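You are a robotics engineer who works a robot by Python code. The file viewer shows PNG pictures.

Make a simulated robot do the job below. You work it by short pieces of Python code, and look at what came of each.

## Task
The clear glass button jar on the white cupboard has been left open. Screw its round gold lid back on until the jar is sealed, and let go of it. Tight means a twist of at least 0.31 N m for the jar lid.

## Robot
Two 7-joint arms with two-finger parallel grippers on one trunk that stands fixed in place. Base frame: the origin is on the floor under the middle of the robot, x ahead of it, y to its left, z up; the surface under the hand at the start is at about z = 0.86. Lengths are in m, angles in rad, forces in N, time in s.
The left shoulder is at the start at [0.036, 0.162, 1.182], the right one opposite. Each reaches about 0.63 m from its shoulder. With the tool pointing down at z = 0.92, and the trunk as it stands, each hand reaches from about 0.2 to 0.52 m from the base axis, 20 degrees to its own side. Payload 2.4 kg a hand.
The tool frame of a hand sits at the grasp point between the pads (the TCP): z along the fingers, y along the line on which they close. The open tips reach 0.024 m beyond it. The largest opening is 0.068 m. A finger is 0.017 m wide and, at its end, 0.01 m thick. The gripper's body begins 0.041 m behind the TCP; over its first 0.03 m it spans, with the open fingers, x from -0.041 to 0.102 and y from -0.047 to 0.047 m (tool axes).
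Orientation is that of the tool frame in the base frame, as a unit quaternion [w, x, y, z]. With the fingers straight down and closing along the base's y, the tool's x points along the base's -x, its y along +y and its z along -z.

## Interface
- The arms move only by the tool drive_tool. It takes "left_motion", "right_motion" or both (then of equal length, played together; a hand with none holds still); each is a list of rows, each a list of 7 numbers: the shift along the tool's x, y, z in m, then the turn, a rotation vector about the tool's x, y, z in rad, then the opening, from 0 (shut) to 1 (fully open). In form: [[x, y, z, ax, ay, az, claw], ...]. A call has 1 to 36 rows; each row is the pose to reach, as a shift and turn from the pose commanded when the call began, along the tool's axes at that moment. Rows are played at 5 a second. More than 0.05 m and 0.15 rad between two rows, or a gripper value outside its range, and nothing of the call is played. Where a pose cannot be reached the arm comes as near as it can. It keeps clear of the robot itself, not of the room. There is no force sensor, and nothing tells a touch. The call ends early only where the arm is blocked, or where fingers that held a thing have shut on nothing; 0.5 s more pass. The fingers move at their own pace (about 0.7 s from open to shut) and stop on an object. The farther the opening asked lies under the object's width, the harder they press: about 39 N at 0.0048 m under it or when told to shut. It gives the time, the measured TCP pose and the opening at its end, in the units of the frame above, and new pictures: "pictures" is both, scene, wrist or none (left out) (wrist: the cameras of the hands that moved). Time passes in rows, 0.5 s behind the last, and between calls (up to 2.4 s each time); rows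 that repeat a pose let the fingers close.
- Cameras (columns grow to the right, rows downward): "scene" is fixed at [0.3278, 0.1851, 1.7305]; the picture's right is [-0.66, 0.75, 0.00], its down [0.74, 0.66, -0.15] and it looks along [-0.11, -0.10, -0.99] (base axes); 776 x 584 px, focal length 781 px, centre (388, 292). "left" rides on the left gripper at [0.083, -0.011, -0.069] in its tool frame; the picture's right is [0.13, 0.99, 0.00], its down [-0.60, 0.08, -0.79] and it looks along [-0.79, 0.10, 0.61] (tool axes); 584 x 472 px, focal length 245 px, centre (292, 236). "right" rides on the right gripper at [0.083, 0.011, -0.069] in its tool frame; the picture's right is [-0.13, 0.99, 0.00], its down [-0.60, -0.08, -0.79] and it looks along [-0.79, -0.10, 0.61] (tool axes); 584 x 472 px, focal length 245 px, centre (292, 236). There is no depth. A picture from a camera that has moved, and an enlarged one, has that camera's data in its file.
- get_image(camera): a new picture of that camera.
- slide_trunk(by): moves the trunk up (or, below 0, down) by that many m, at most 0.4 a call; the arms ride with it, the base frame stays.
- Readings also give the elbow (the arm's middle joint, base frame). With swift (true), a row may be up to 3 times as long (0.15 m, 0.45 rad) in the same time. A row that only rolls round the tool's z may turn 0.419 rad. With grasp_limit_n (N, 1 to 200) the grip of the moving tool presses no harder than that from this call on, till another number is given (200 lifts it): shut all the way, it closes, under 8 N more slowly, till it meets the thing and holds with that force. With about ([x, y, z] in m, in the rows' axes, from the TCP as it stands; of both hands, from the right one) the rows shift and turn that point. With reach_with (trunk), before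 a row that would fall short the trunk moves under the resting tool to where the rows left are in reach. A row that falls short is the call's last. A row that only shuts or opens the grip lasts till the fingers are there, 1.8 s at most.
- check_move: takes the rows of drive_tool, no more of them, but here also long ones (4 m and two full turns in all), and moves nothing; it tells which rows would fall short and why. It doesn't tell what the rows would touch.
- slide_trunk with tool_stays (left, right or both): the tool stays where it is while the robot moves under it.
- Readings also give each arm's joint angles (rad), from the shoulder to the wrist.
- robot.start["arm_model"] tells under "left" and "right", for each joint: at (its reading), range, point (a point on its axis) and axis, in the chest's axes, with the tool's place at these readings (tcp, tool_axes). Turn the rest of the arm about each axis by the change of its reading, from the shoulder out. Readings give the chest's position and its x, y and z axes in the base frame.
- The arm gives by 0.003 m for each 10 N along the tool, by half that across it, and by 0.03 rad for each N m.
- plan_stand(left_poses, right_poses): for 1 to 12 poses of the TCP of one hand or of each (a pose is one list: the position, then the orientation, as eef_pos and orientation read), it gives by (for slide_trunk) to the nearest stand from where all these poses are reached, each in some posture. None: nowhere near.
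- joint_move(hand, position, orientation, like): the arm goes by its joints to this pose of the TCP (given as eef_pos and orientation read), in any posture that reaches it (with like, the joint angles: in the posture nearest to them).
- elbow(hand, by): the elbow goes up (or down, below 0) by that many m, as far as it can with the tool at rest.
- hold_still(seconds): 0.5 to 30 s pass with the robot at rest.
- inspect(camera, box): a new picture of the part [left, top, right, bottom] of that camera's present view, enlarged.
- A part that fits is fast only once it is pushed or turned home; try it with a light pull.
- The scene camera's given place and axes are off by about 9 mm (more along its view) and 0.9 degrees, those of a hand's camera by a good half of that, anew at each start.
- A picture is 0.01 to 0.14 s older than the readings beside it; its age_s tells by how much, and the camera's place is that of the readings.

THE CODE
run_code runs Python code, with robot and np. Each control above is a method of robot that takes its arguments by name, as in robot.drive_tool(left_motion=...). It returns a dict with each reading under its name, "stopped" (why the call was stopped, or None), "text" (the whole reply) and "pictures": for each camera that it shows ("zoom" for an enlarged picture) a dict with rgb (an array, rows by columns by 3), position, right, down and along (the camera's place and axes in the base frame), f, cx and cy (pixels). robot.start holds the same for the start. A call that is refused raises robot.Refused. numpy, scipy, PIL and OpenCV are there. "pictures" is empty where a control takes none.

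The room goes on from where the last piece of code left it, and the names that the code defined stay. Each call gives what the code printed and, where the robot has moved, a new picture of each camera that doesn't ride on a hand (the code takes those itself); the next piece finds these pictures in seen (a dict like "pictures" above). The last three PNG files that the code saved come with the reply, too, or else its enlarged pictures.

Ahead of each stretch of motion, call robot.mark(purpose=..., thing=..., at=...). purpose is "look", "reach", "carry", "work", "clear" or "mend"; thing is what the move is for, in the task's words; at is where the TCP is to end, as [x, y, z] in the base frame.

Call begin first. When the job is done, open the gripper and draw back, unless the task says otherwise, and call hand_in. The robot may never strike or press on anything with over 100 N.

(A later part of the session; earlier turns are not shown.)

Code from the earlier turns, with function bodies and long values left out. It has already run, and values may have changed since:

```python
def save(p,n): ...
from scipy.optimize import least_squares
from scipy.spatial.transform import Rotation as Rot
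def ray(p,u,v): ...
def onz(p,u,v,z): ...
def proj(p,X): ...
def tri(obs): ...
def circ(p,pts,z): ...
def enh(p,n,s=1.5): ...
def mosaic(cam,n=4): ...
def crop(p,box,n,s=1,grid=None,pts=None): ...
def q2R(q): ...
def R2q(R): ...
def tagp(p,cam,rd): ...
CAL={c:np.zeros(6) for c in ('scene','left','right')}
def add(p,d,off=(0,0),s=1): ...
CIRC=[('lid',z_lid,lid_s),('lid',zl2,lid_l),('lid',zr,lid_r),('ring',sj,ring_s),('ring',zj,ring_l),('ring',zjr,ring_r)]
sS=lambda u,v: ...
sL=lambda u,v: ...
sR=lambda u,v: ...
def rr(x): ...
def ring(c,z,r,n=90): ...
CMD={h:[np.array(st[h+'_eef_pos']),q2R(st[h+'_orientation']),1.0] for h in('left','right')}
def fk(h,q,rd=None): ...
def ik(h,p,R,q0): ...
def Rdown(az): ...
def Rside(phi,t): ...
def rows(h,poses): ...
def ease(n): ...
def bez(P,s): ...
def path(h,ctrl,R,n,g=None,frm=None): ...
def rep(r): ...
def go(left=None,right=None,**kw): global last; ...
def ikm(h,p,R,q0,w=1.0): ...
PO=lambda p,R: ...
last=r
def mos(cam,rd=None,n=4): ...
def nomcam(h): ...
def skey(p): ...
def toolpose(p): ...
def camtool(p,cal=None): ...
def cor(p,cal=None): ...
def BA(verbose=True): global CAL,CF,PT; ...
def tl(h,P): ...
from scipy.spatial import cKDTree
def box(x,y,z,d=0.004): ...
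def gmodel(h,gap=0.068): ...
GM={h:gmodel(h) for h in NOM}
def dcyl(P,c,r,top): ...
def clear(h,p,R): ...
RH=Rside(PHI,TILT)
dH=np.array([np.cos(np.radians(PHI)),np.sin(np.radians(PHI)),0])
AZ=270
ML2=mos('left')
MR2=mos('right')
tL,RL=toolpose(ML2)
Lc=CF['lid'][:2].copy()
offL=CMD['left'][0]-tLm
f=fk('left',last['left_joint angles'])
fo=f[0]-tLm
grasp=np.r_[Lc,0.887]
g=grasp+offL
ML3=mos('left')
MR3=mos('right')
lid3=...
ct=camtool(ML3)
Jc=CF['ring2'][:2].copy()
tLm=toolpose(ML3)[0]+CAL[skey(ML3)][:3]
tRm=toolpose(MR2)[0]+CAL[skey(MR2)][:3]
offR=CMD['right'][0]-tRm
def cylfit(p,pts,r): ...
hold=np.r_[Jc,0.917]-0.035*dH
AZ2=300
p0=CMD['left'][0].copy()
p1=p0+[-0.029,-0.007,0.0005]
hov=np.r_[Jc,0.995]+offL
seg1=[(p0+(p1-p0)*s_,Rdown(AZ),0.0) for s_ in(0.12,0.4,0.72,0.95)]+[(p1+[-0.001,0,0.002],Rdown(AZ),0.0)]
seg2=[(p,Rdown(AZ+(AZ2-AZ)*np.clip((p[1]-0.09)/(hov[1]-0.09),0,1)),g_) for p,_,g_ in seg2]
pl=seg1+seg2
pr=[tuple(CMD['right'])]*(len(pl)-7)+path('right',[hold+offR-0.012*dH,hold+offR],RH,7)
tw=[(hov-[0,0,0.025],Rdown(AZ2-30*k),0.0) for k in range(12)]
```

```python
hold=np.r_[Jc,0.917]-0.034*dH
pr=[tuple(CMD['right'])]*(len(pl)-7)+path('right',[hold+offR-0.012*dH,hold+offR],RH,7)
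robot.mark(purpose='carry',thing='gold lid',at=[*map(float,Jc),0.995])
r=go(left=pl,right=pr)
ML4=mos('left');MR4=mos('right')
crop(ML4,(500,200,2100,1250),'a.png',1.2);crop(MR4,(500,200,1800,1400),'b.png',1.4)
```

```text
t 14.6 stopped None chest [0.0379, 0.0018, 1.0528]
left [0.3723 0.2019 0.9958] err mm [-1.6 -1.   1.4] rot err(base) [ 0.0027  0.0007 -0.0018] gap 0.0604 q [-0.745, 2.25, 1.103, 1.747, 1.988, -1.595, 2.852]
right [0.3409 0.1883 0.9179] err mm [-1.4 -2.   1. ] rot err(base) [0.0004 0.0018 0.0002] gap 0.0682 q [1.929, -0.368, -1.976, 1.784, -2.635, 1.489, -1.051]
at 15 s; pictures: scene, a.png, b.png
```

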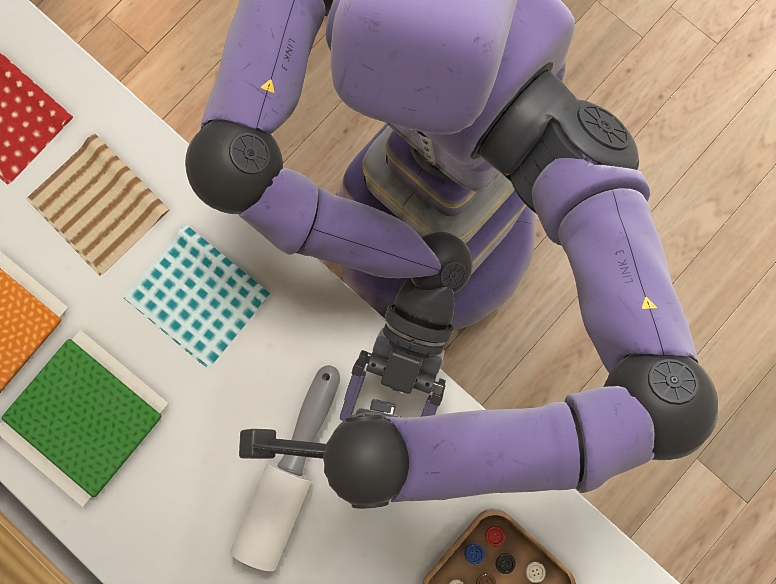

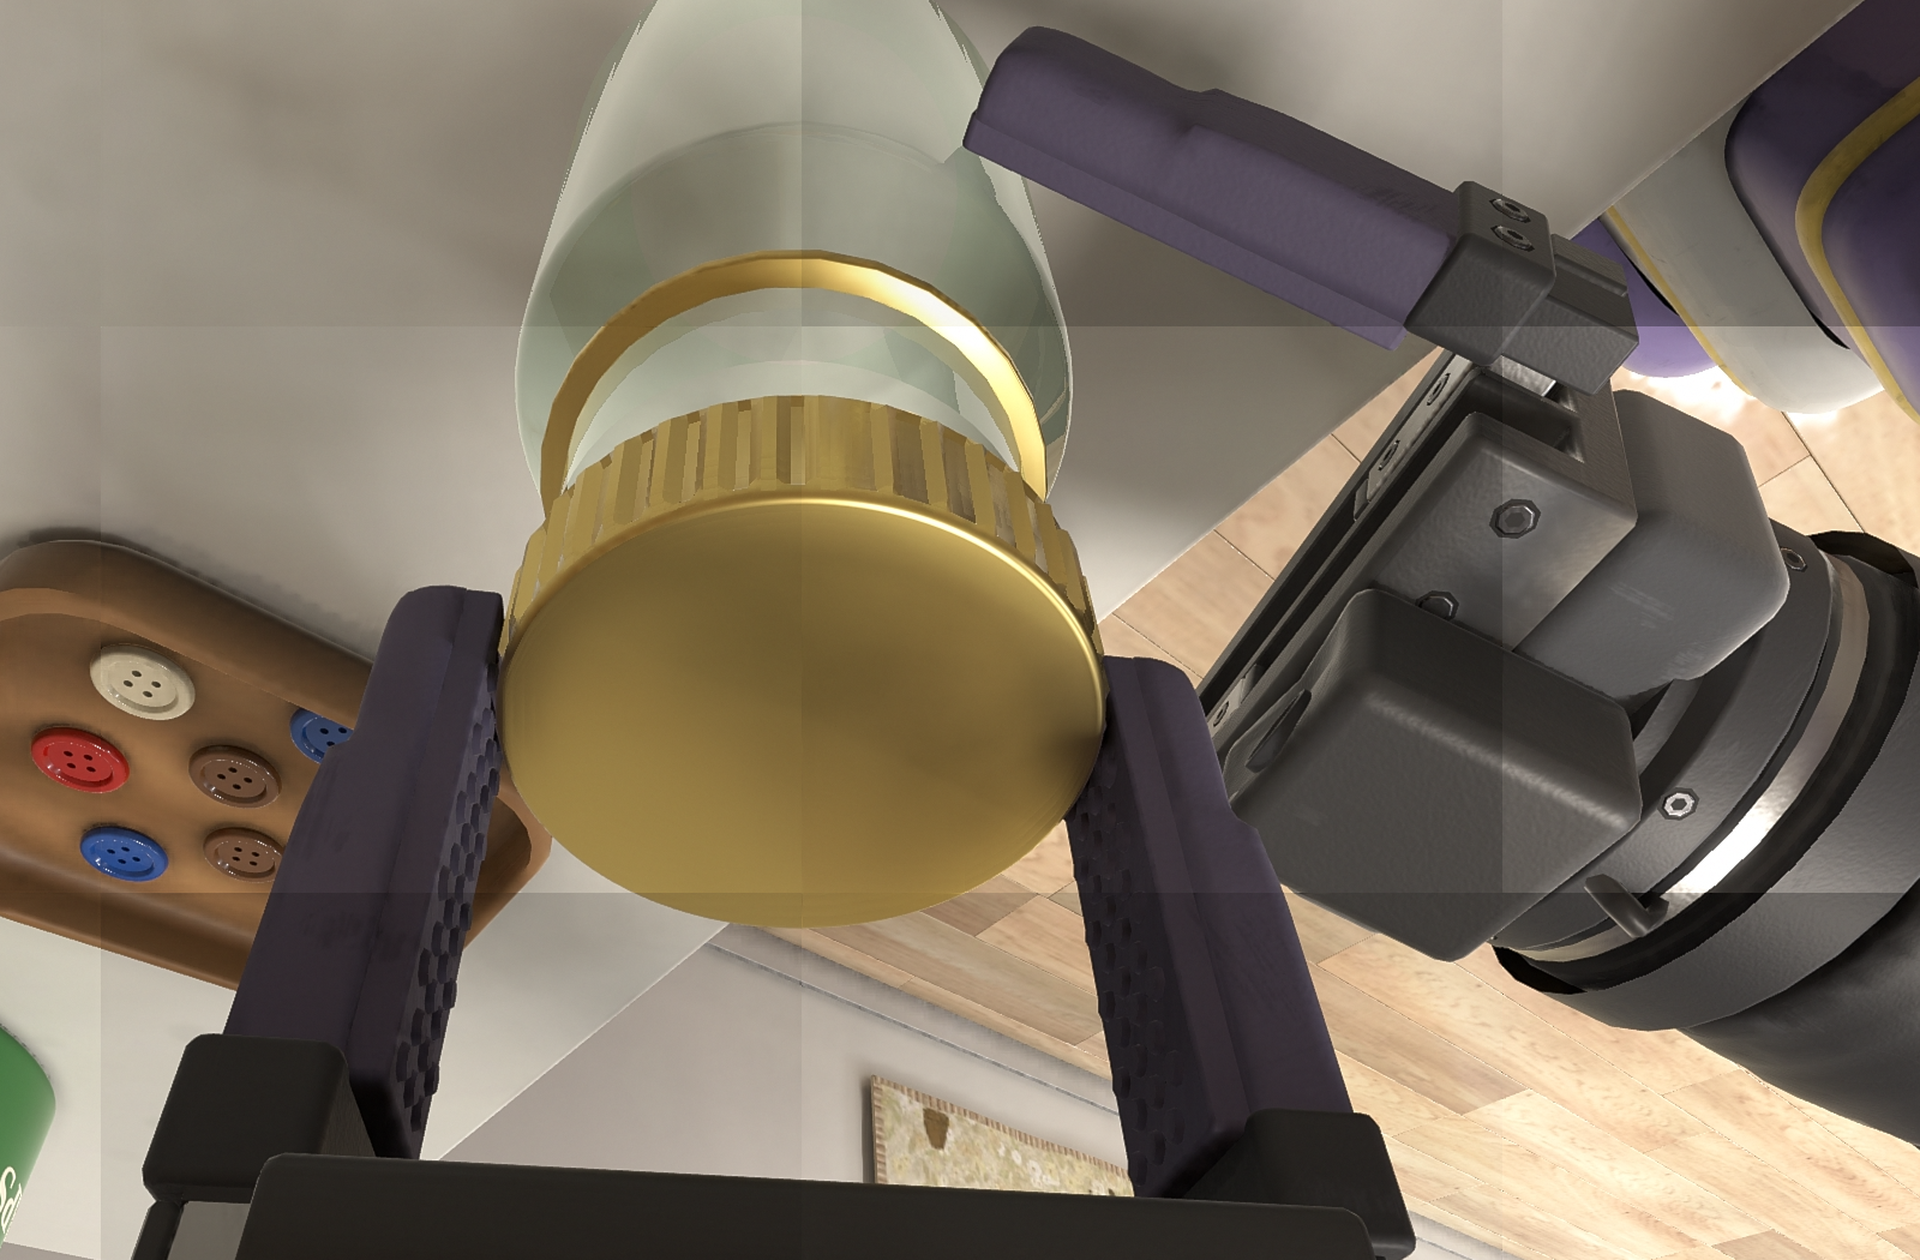

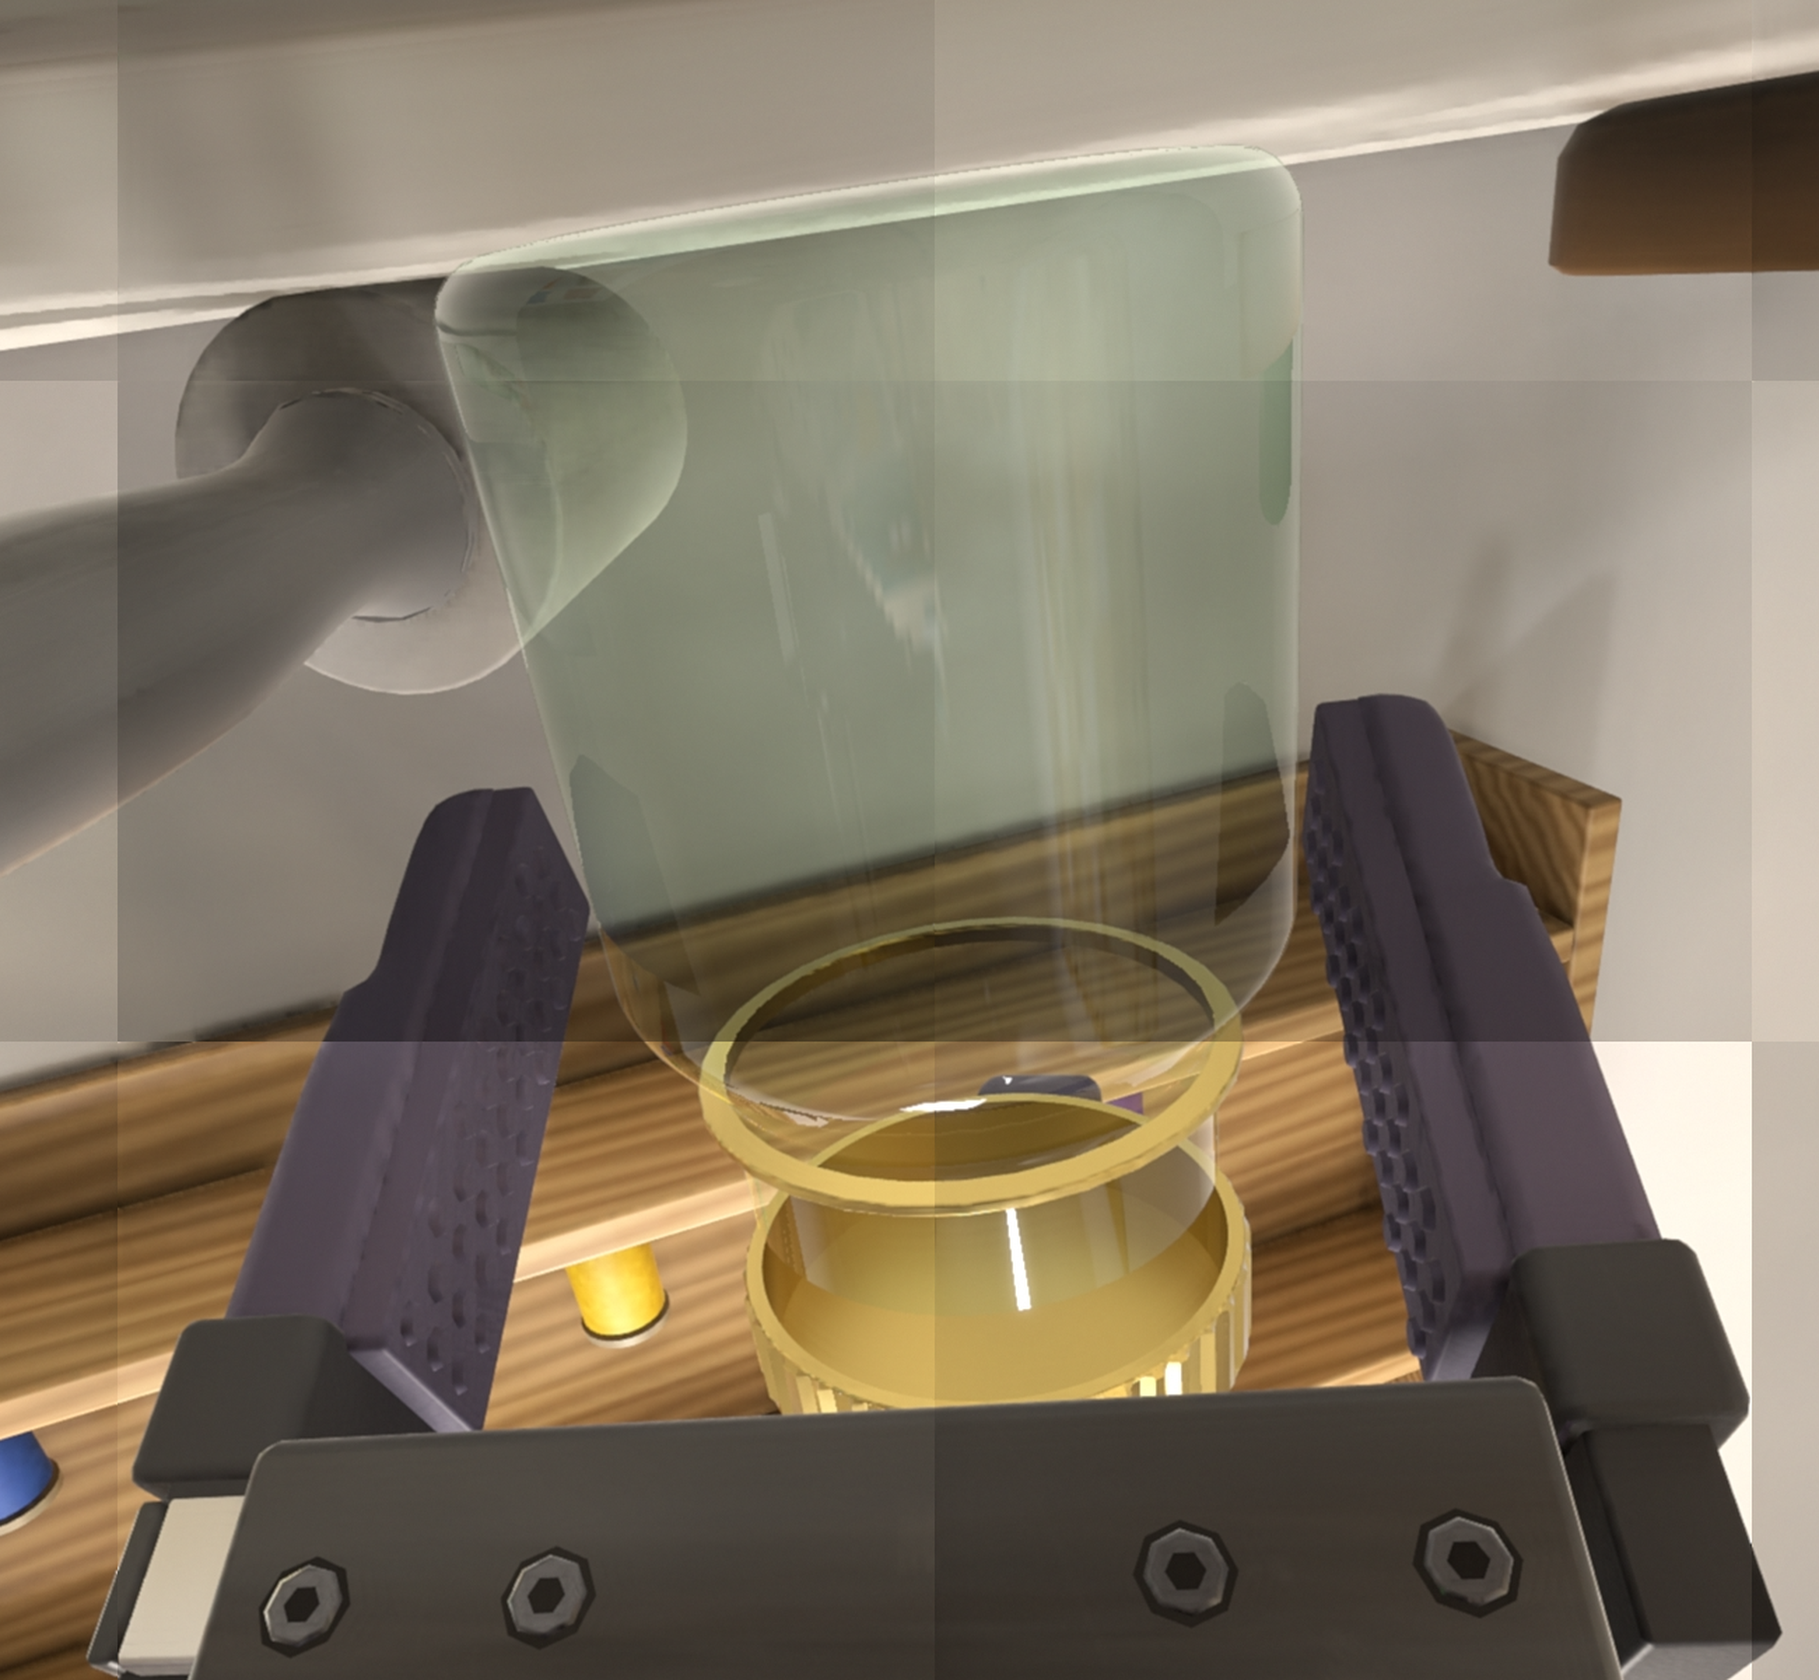

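```python
p=CMD['right'][0]+0.0015*dH
robot.mark(purpose='reach',thing='button jar',at=[*map(float,p-offR)])
r=go(right=[(p,RH,1.0),(p,RH,0.0)],grasp_limit_n=25)
ML5=mos('left');MR5=mos('right')
crop(ML5,(800,200,1600,1000),'a.png',2);crop(MR5,(500,200,1800,1400),'b.png',1.4)
```

```text
t 15.6 stopped None chest [0.0379, 0.0017, 1.0528]
left [0.3723 0.2019 0.9958] err mm [-1.6 -1.   1.4] rot err(base) [ 0.002   0.0035 -0.0018] gap 0.0604 q [-0.745, 2.251, 1.103, 1.745, 1.988, -1.595, 2.852]
right [0.3425 0.19   0.9184] err mm [-1.2 -0.9  1.5] rot err(base) [-0.0024  0.0013  0.0007] gap 0.0631 q [1.929, -0.372, -1.976, 1.772, -2.63, 1.482, -1.056]
at 16 s; pictures: scene, a.png, b.png
```

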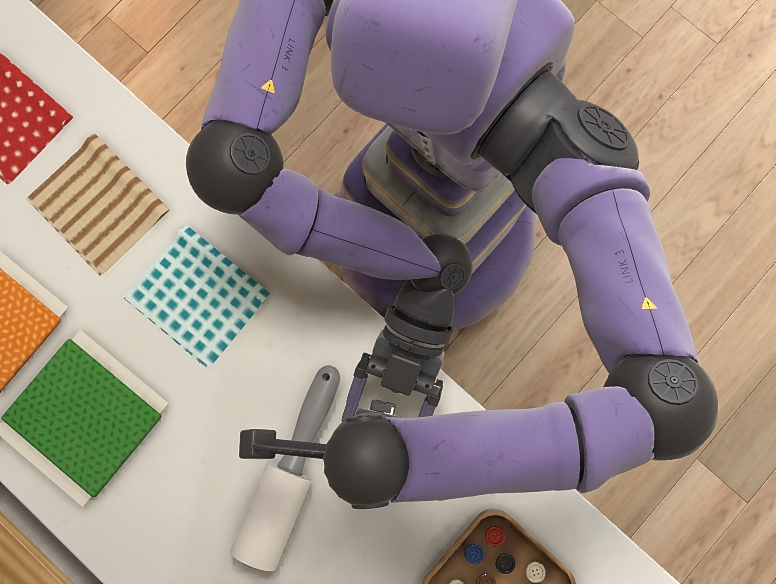

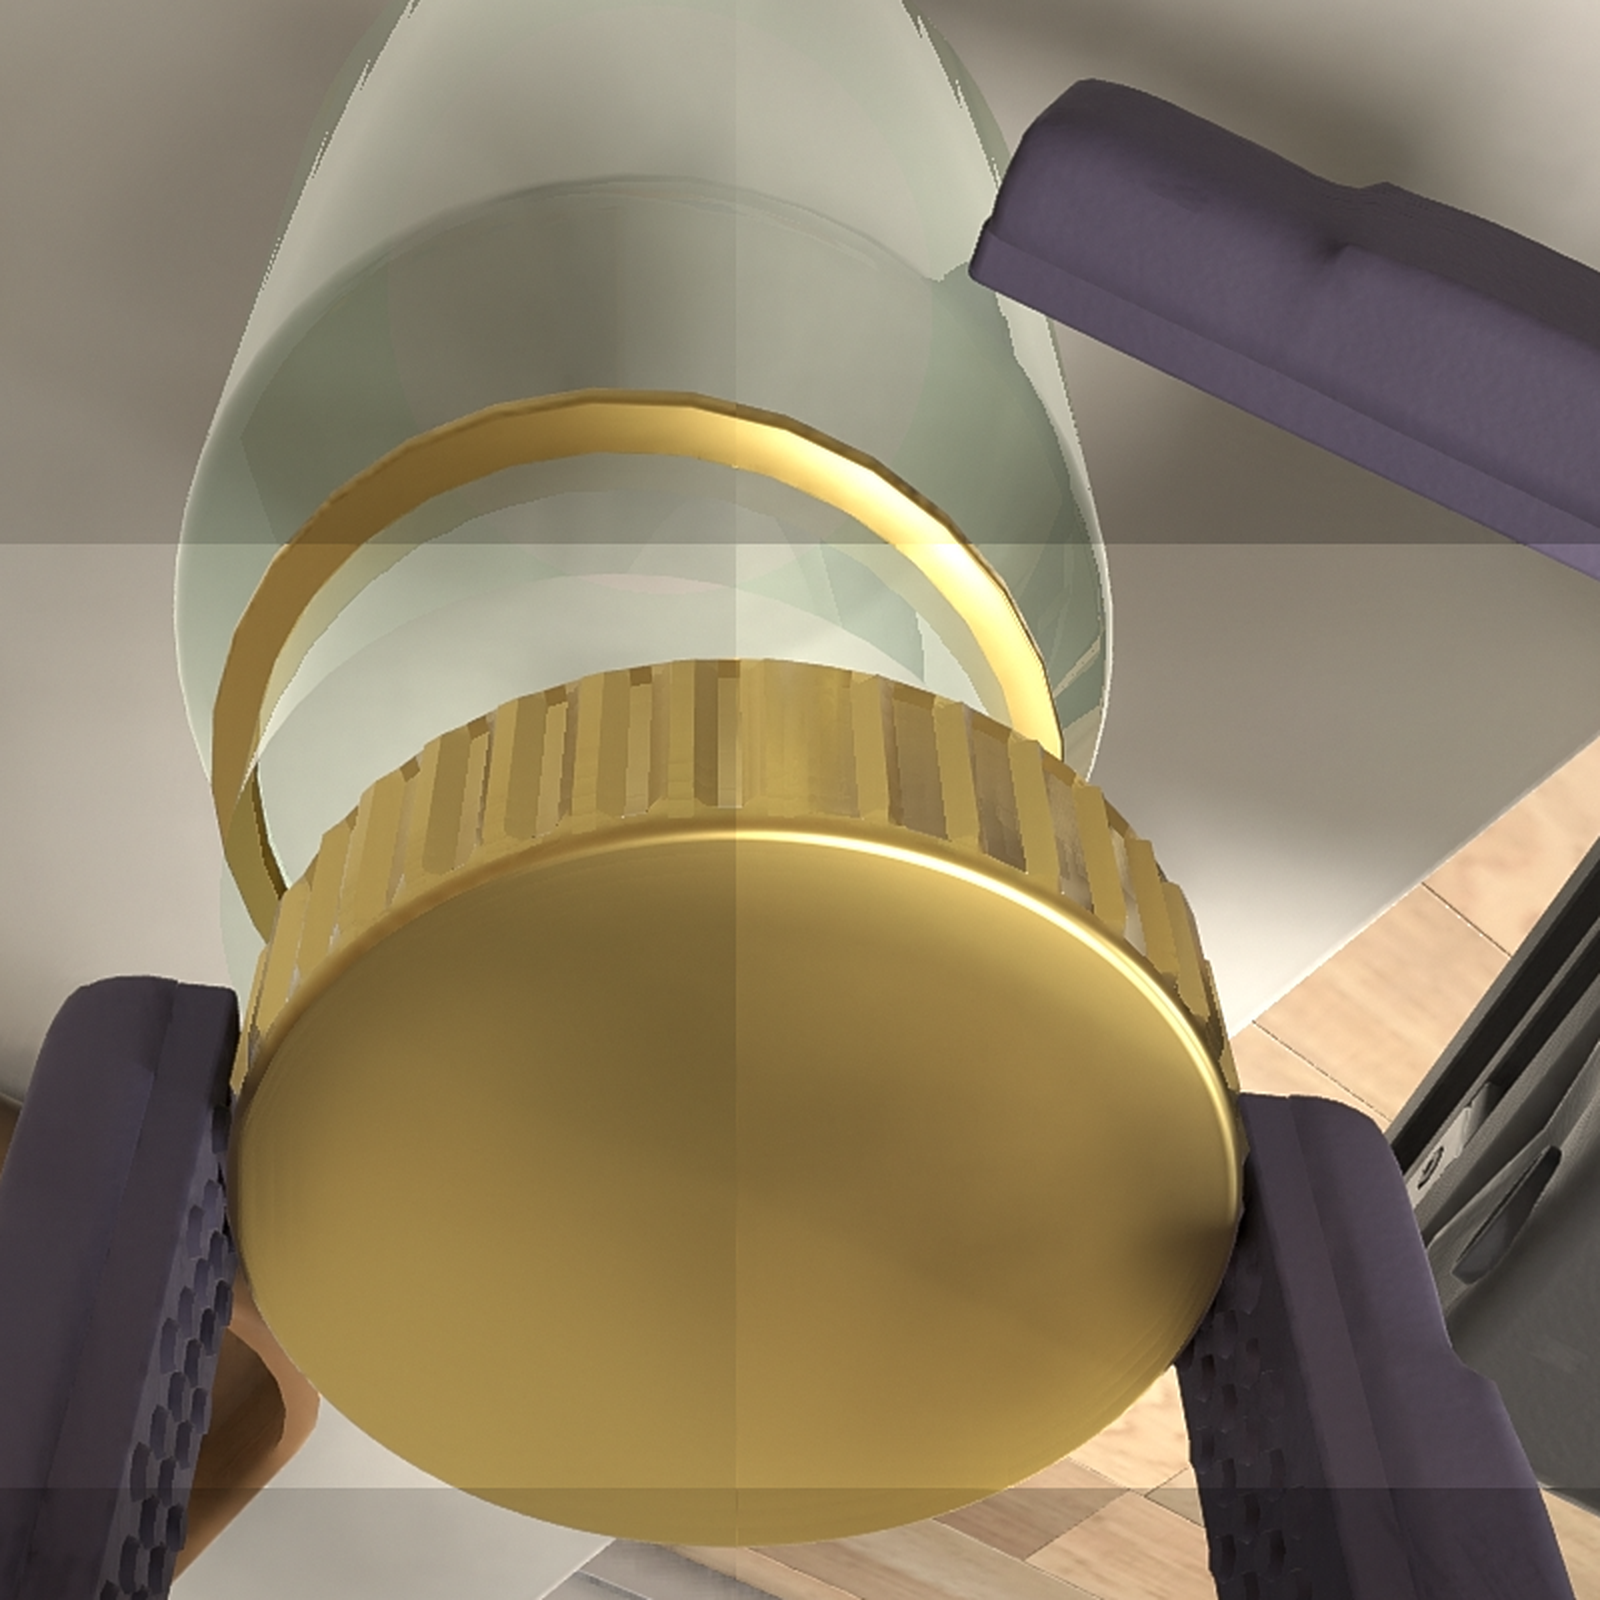

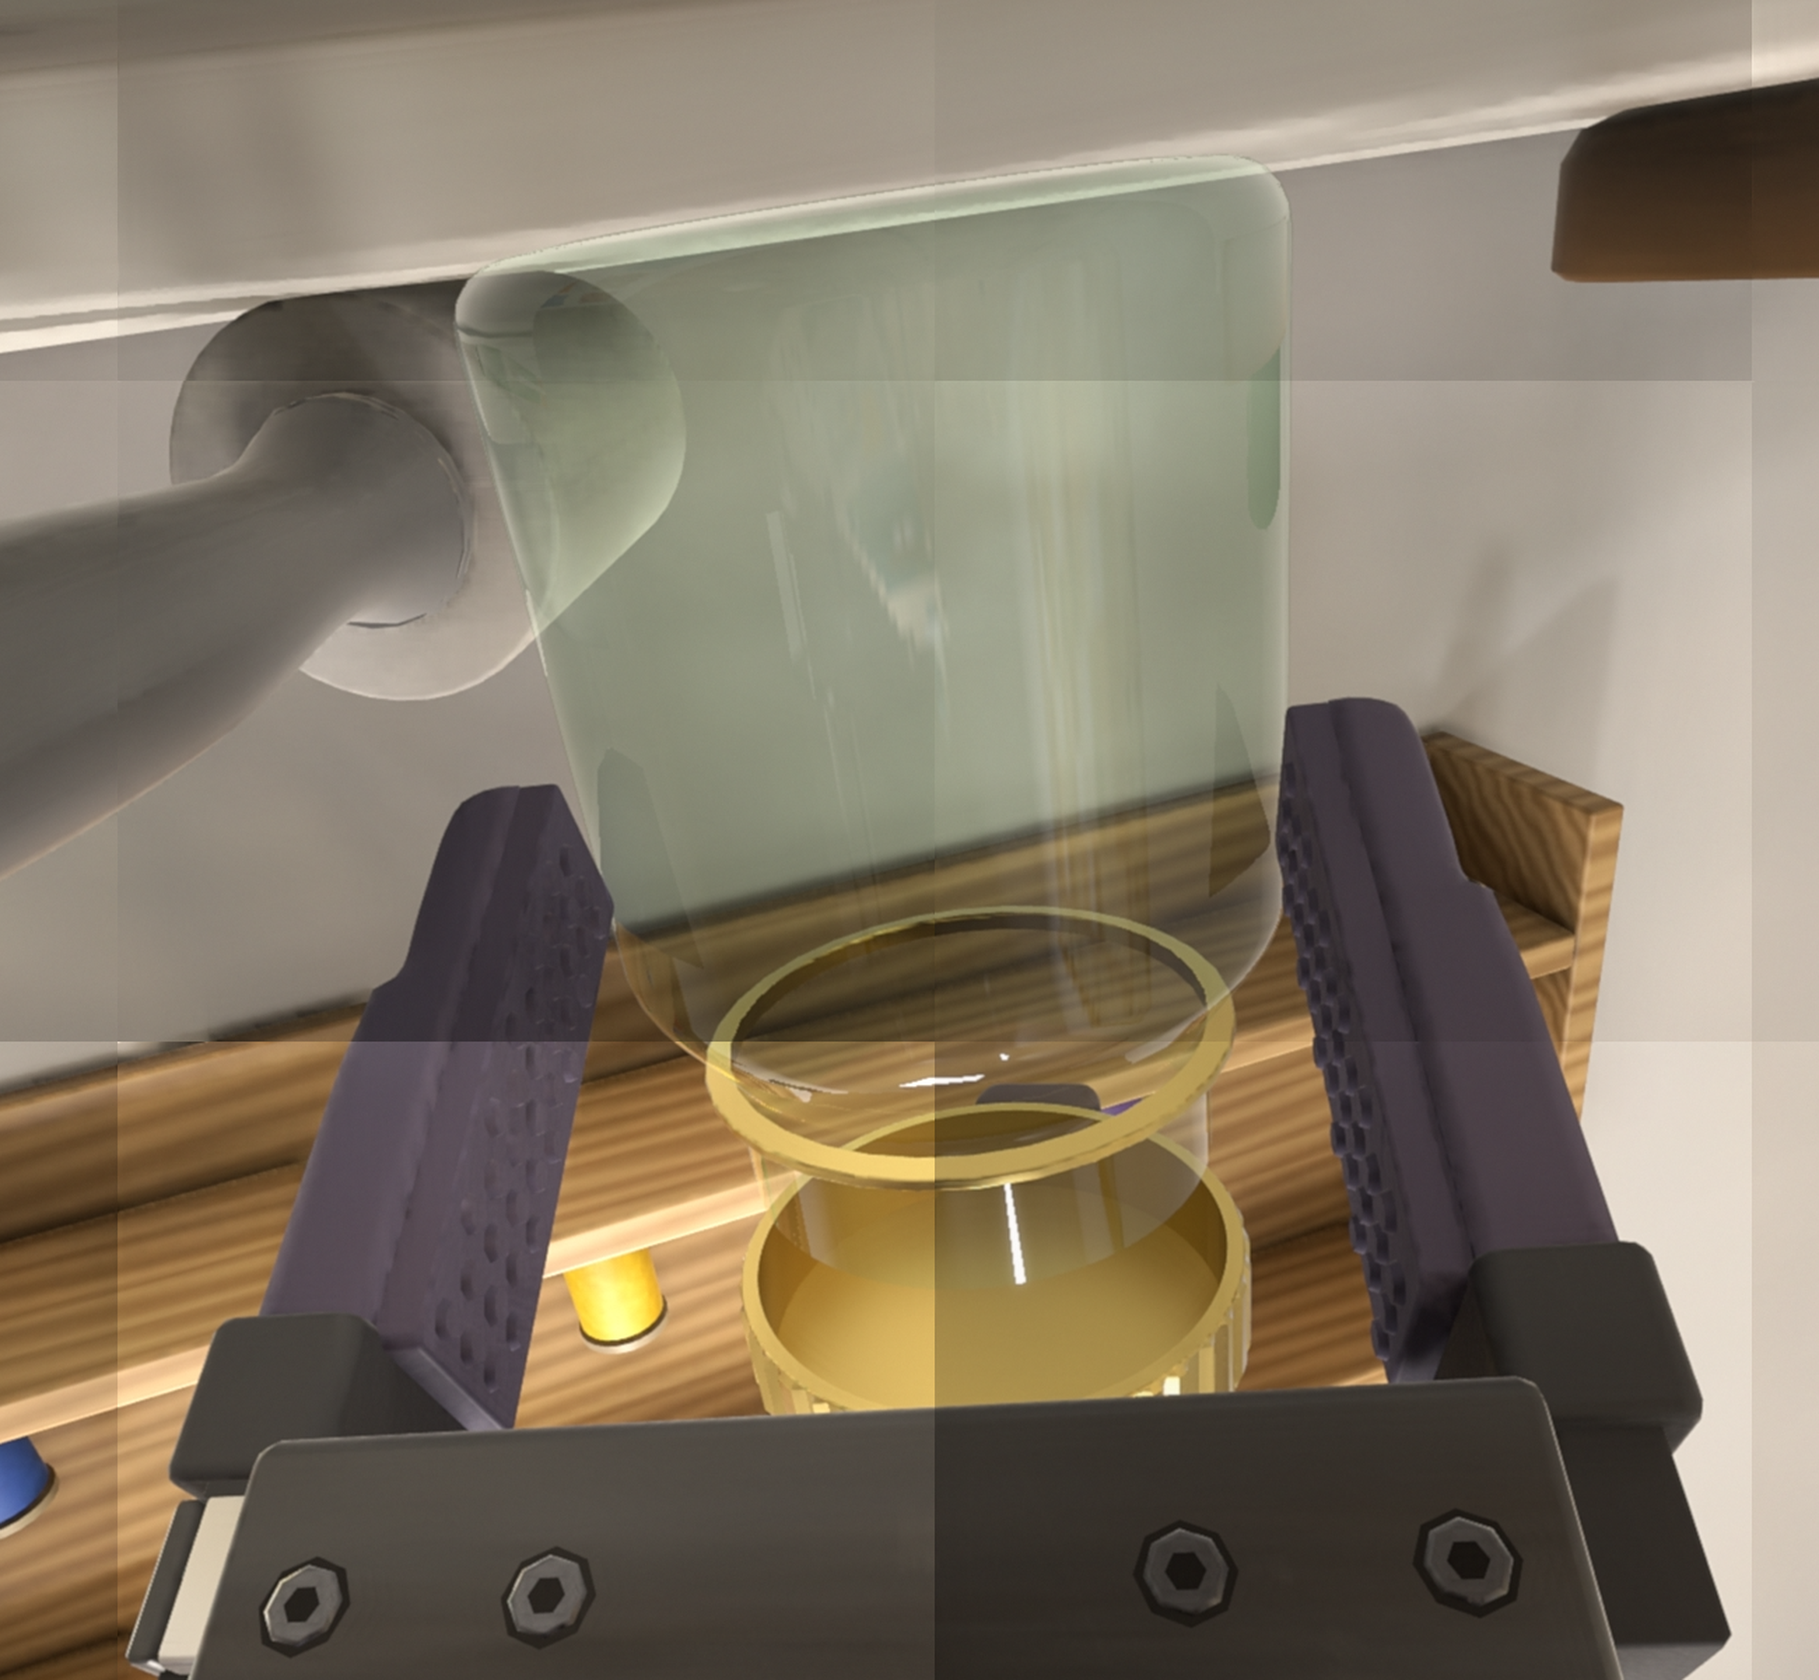

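```python
r6=robot.get_image(camera='left');print(r6['text'])
ML6=mos('left')
print('diff',np.abs(ML6['rgb'][200:700,800:1500].astype(float)-ML5['rgb'][200:700,800:1500]).mean(),np.abs(ML4['rgb'][200:700,800:1500].astype(float)-ML5['rgb'][200:700,800:1500]).mean())
r4=[(u/1.2+500,v/1.2+200) for u,v in [(541,480),(549,415),(578,356),(630,301),(700,264),(800,249),(900,270),(985,328),(1035,410),(1046,470)]]
r5=[(u/2+800,v/2+200) for u,v in [(228,866),(212,780),(216,705),(233,634),(287,546),(360,473),(470,412),(595,387),(695,392),(790,418),(875,461),(950,520),(1008,592),(1046,670),(1062,745)]]
ct=camtool(ML5)
for zz in(0.054,0.055,0.056,0.057): print(zz,circ(ct,r4,zz),circ(ct,r5,zz))
lid5=[(u/2+800,v/2+200) for u,v in [(236,1170),(285,1020),(420,890),(600,830),(740,821),(900,842),(1080,920),(1200,1050),(1240,1190),(1190,1340),(1050,1465),(900,1530),(740,1548),(550,1522),(380,1440),(270,1320)]]
for zz in(0.013,0.014): print('lid',circ(ct,lid5,zz))
f14=lambda L:[(u/1.4+500,v/1.4+200) for u,v in L]
rr4=f14([(698,1095),(740,1170),(830,1207),(920,1215),(1060,1198),(1190,1135),(1243,1035),(1190,958),(1020,916),(860,942),(745,1005)])
rr5=f14([(706,1075),(745,1143),(830,1181),(920,1190),(1060,1173),(1190,1107),(1236,1020),(1185,946),(1010,906),(860,932),(750,993)])
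lb5=f14([(742,1290),(780,1195),(1010,1103),(1150,1125),(1225,1188),(1245,1250),(1210,1328),(1130,1378),(790,1372)])
for zz in(0.9395,0.9405): print(circ(cor(MR4),rr4,zz),circ(cor(MR5),rr5,zz))
for zz in(0.967,0.968,0.969,0.97): print('lidbot',zz,circ(cor(MR5),lb5,zz))
print('before low/high',cylfit(cor(MR4),f14([(440,345),(1303,230)]),0.0351),cylfit(cor(MR4),f14([(565,800),(1298,700)]),0.0351))
print('now low/high',cylfit(cor(MR5),f14([(459,345),(1291,235)]),0.0351),cylfit(cor(MR5),f14([(578,790),(1285,690)]),0.0351))
crop(ML6,(800,200,1600,1000),'a.png',2)
```

```text
taken
diff 2.638817142857143 19.42732
0.054 (array([ 0.0008, -0.0009,  0.0302]), np.float64(0.0001)) (array([ 0.0013, -0.0069,  0.0304]), np.float64(0.0002))
0.055 (array([ 0.0001, -0.0008,  0.0305]), np.float64(0.0001)) (array([ 0.0006, -0.0069,  0.0307]), np.float64(0.0002))
0.056 (array([-0.0006, -0.0007,  0.0307]), np.float64(0.0001)) (array([-0.    , -0.0068,  0.0309]), np.float64(0.0002))
0.057 (array([-0.0013, -0.0006,  0.031 ]), np.float64(0.0001)) (array([-0.0007, -0.0068,  0.0312]), np.float64(0.0002))
lid (array([0.0005, 0.    , 0.0299]), np.float64(0.0005))
lid (array([-0.0005,  0.0002,  0.0303]), np.float64(0.0005))
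(array([0.3713, 0.2003, 0.0301]), np.float64(0.0008)) (array([0.3756, 0.2034, 0.0298]), np.float64(0.0007))
(array([0.373 , 0.2007, 0.0305]), np.float64(0.0008)) (array([0.3773, 0.2039, 0.0302]), np.float64(0.0008))
lidbot 0.967 (array([0.3731, 0.2019, 0.0294]), np.float64(0.0008))
lidbot 0.968 (array([0.3743, 0.2023, 0.0297]), np.float64(0.0008))
lidbot 0.969 (array([0.3755, 0.2026, 0.03  ]), np.float64(0.0008))
lidbot 0.97 (array([0.3767, 0.2029, 0.0303]), np.float64(0.0008))
before low/high (array([0.3735, 0.2014]), array([-0.,  0.])) (array([0.3737, 0.2013]), array([ 0., -0.]))
now low/high (array([0.3787, 0.2046]), array([0., 0.])) (array([0.3794, 0.2045]), array([-0.,  0.]))
at 16 s; pictures: a.png
```

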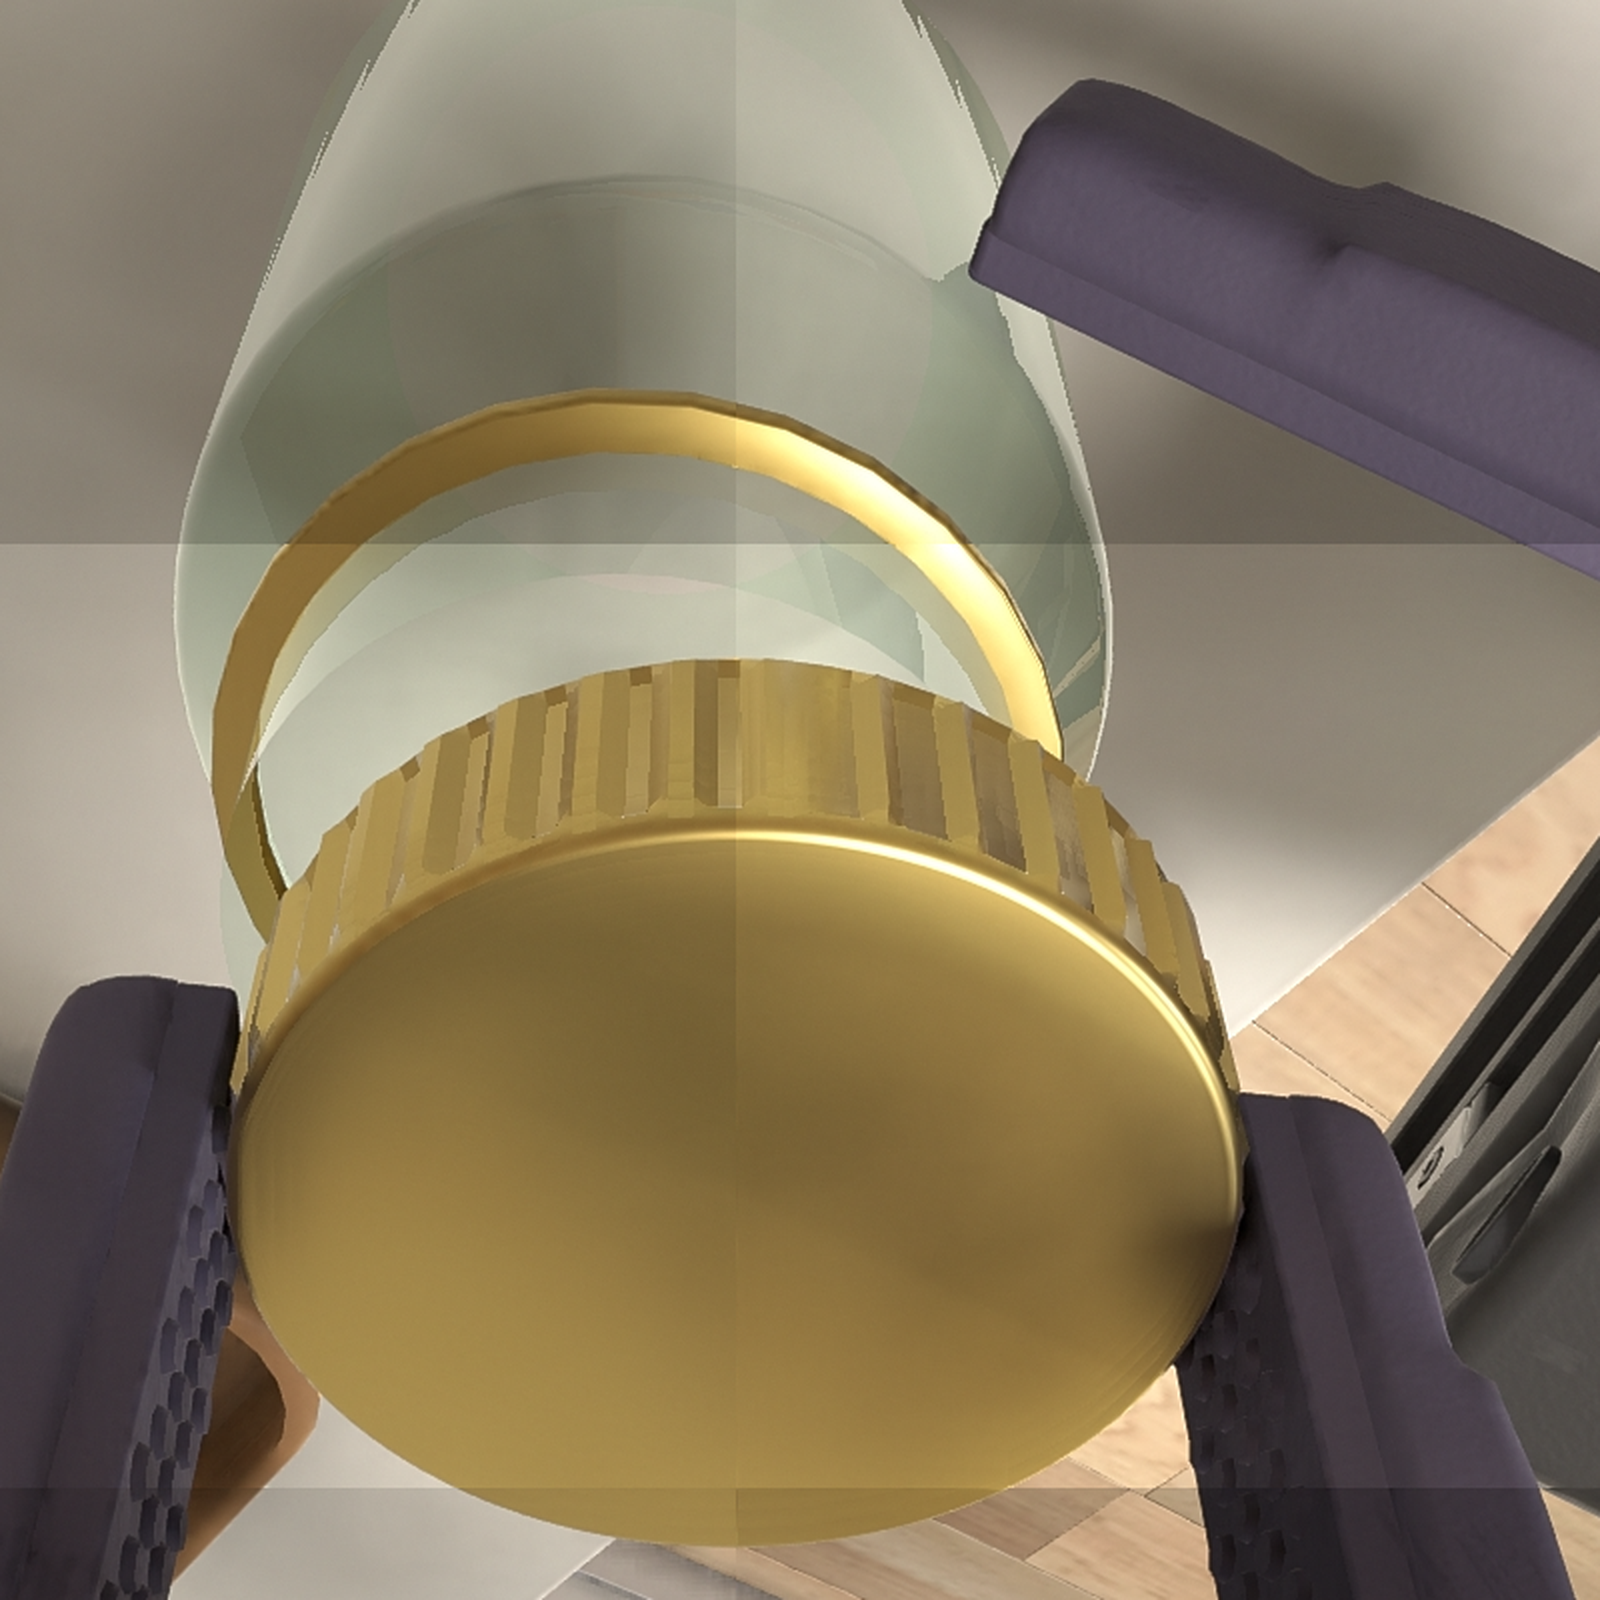

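```python
p0=CMD['left'][0].copy();p1=p0+[0.0061,0.0031,-0.0115];offL=np.array([0.0014,0.001,-0.0012])
robot.mark(purpose='carry',thing='gold lid',at=[*map(float,p1-offL)])
r=go(left=path('left',[p1+[0,0,0.008],p1],Rdown(AZ2),4))
def zoom(cam,b): return tagp(robot.inspect(camera=cam,box=b)['pictures']['zoom'],cam,last)
ML7=mos('left');MR7=mos('right')
crop(ML7,(800,200,1600,1000),'a.png',2,pts=proj(camtool(ML7),ring([0.0003,0],0.0553-0.0115,0.0307)));crop(MR7,(800,650,1550,1300),'b.png',2)
```

```text
t 16.7 stopped None chest [0.0382, 0.0018, 1.0528]
left [0.3794 0.2063 0.984 ] err mm [-0.6  0.3  1.1] rot err(base) [ 0.002   0.0035 -0.0018] gap 0.0604 q [-0.773, 2.251, 1.086, 1.73, 1.967, -1.566, 2.831]
right [0.3425 0.1901 0.9184] err mm [-1.2 -0.8  1.5] rot err(base) [-0.002  -0.0003  0.0005] gap 0.0631 q [1.929, -0.372, -1.976, 1.773, -2.63, 1.482, -1.056]
at 17 s; pictures: scene, a.png, b.png
```

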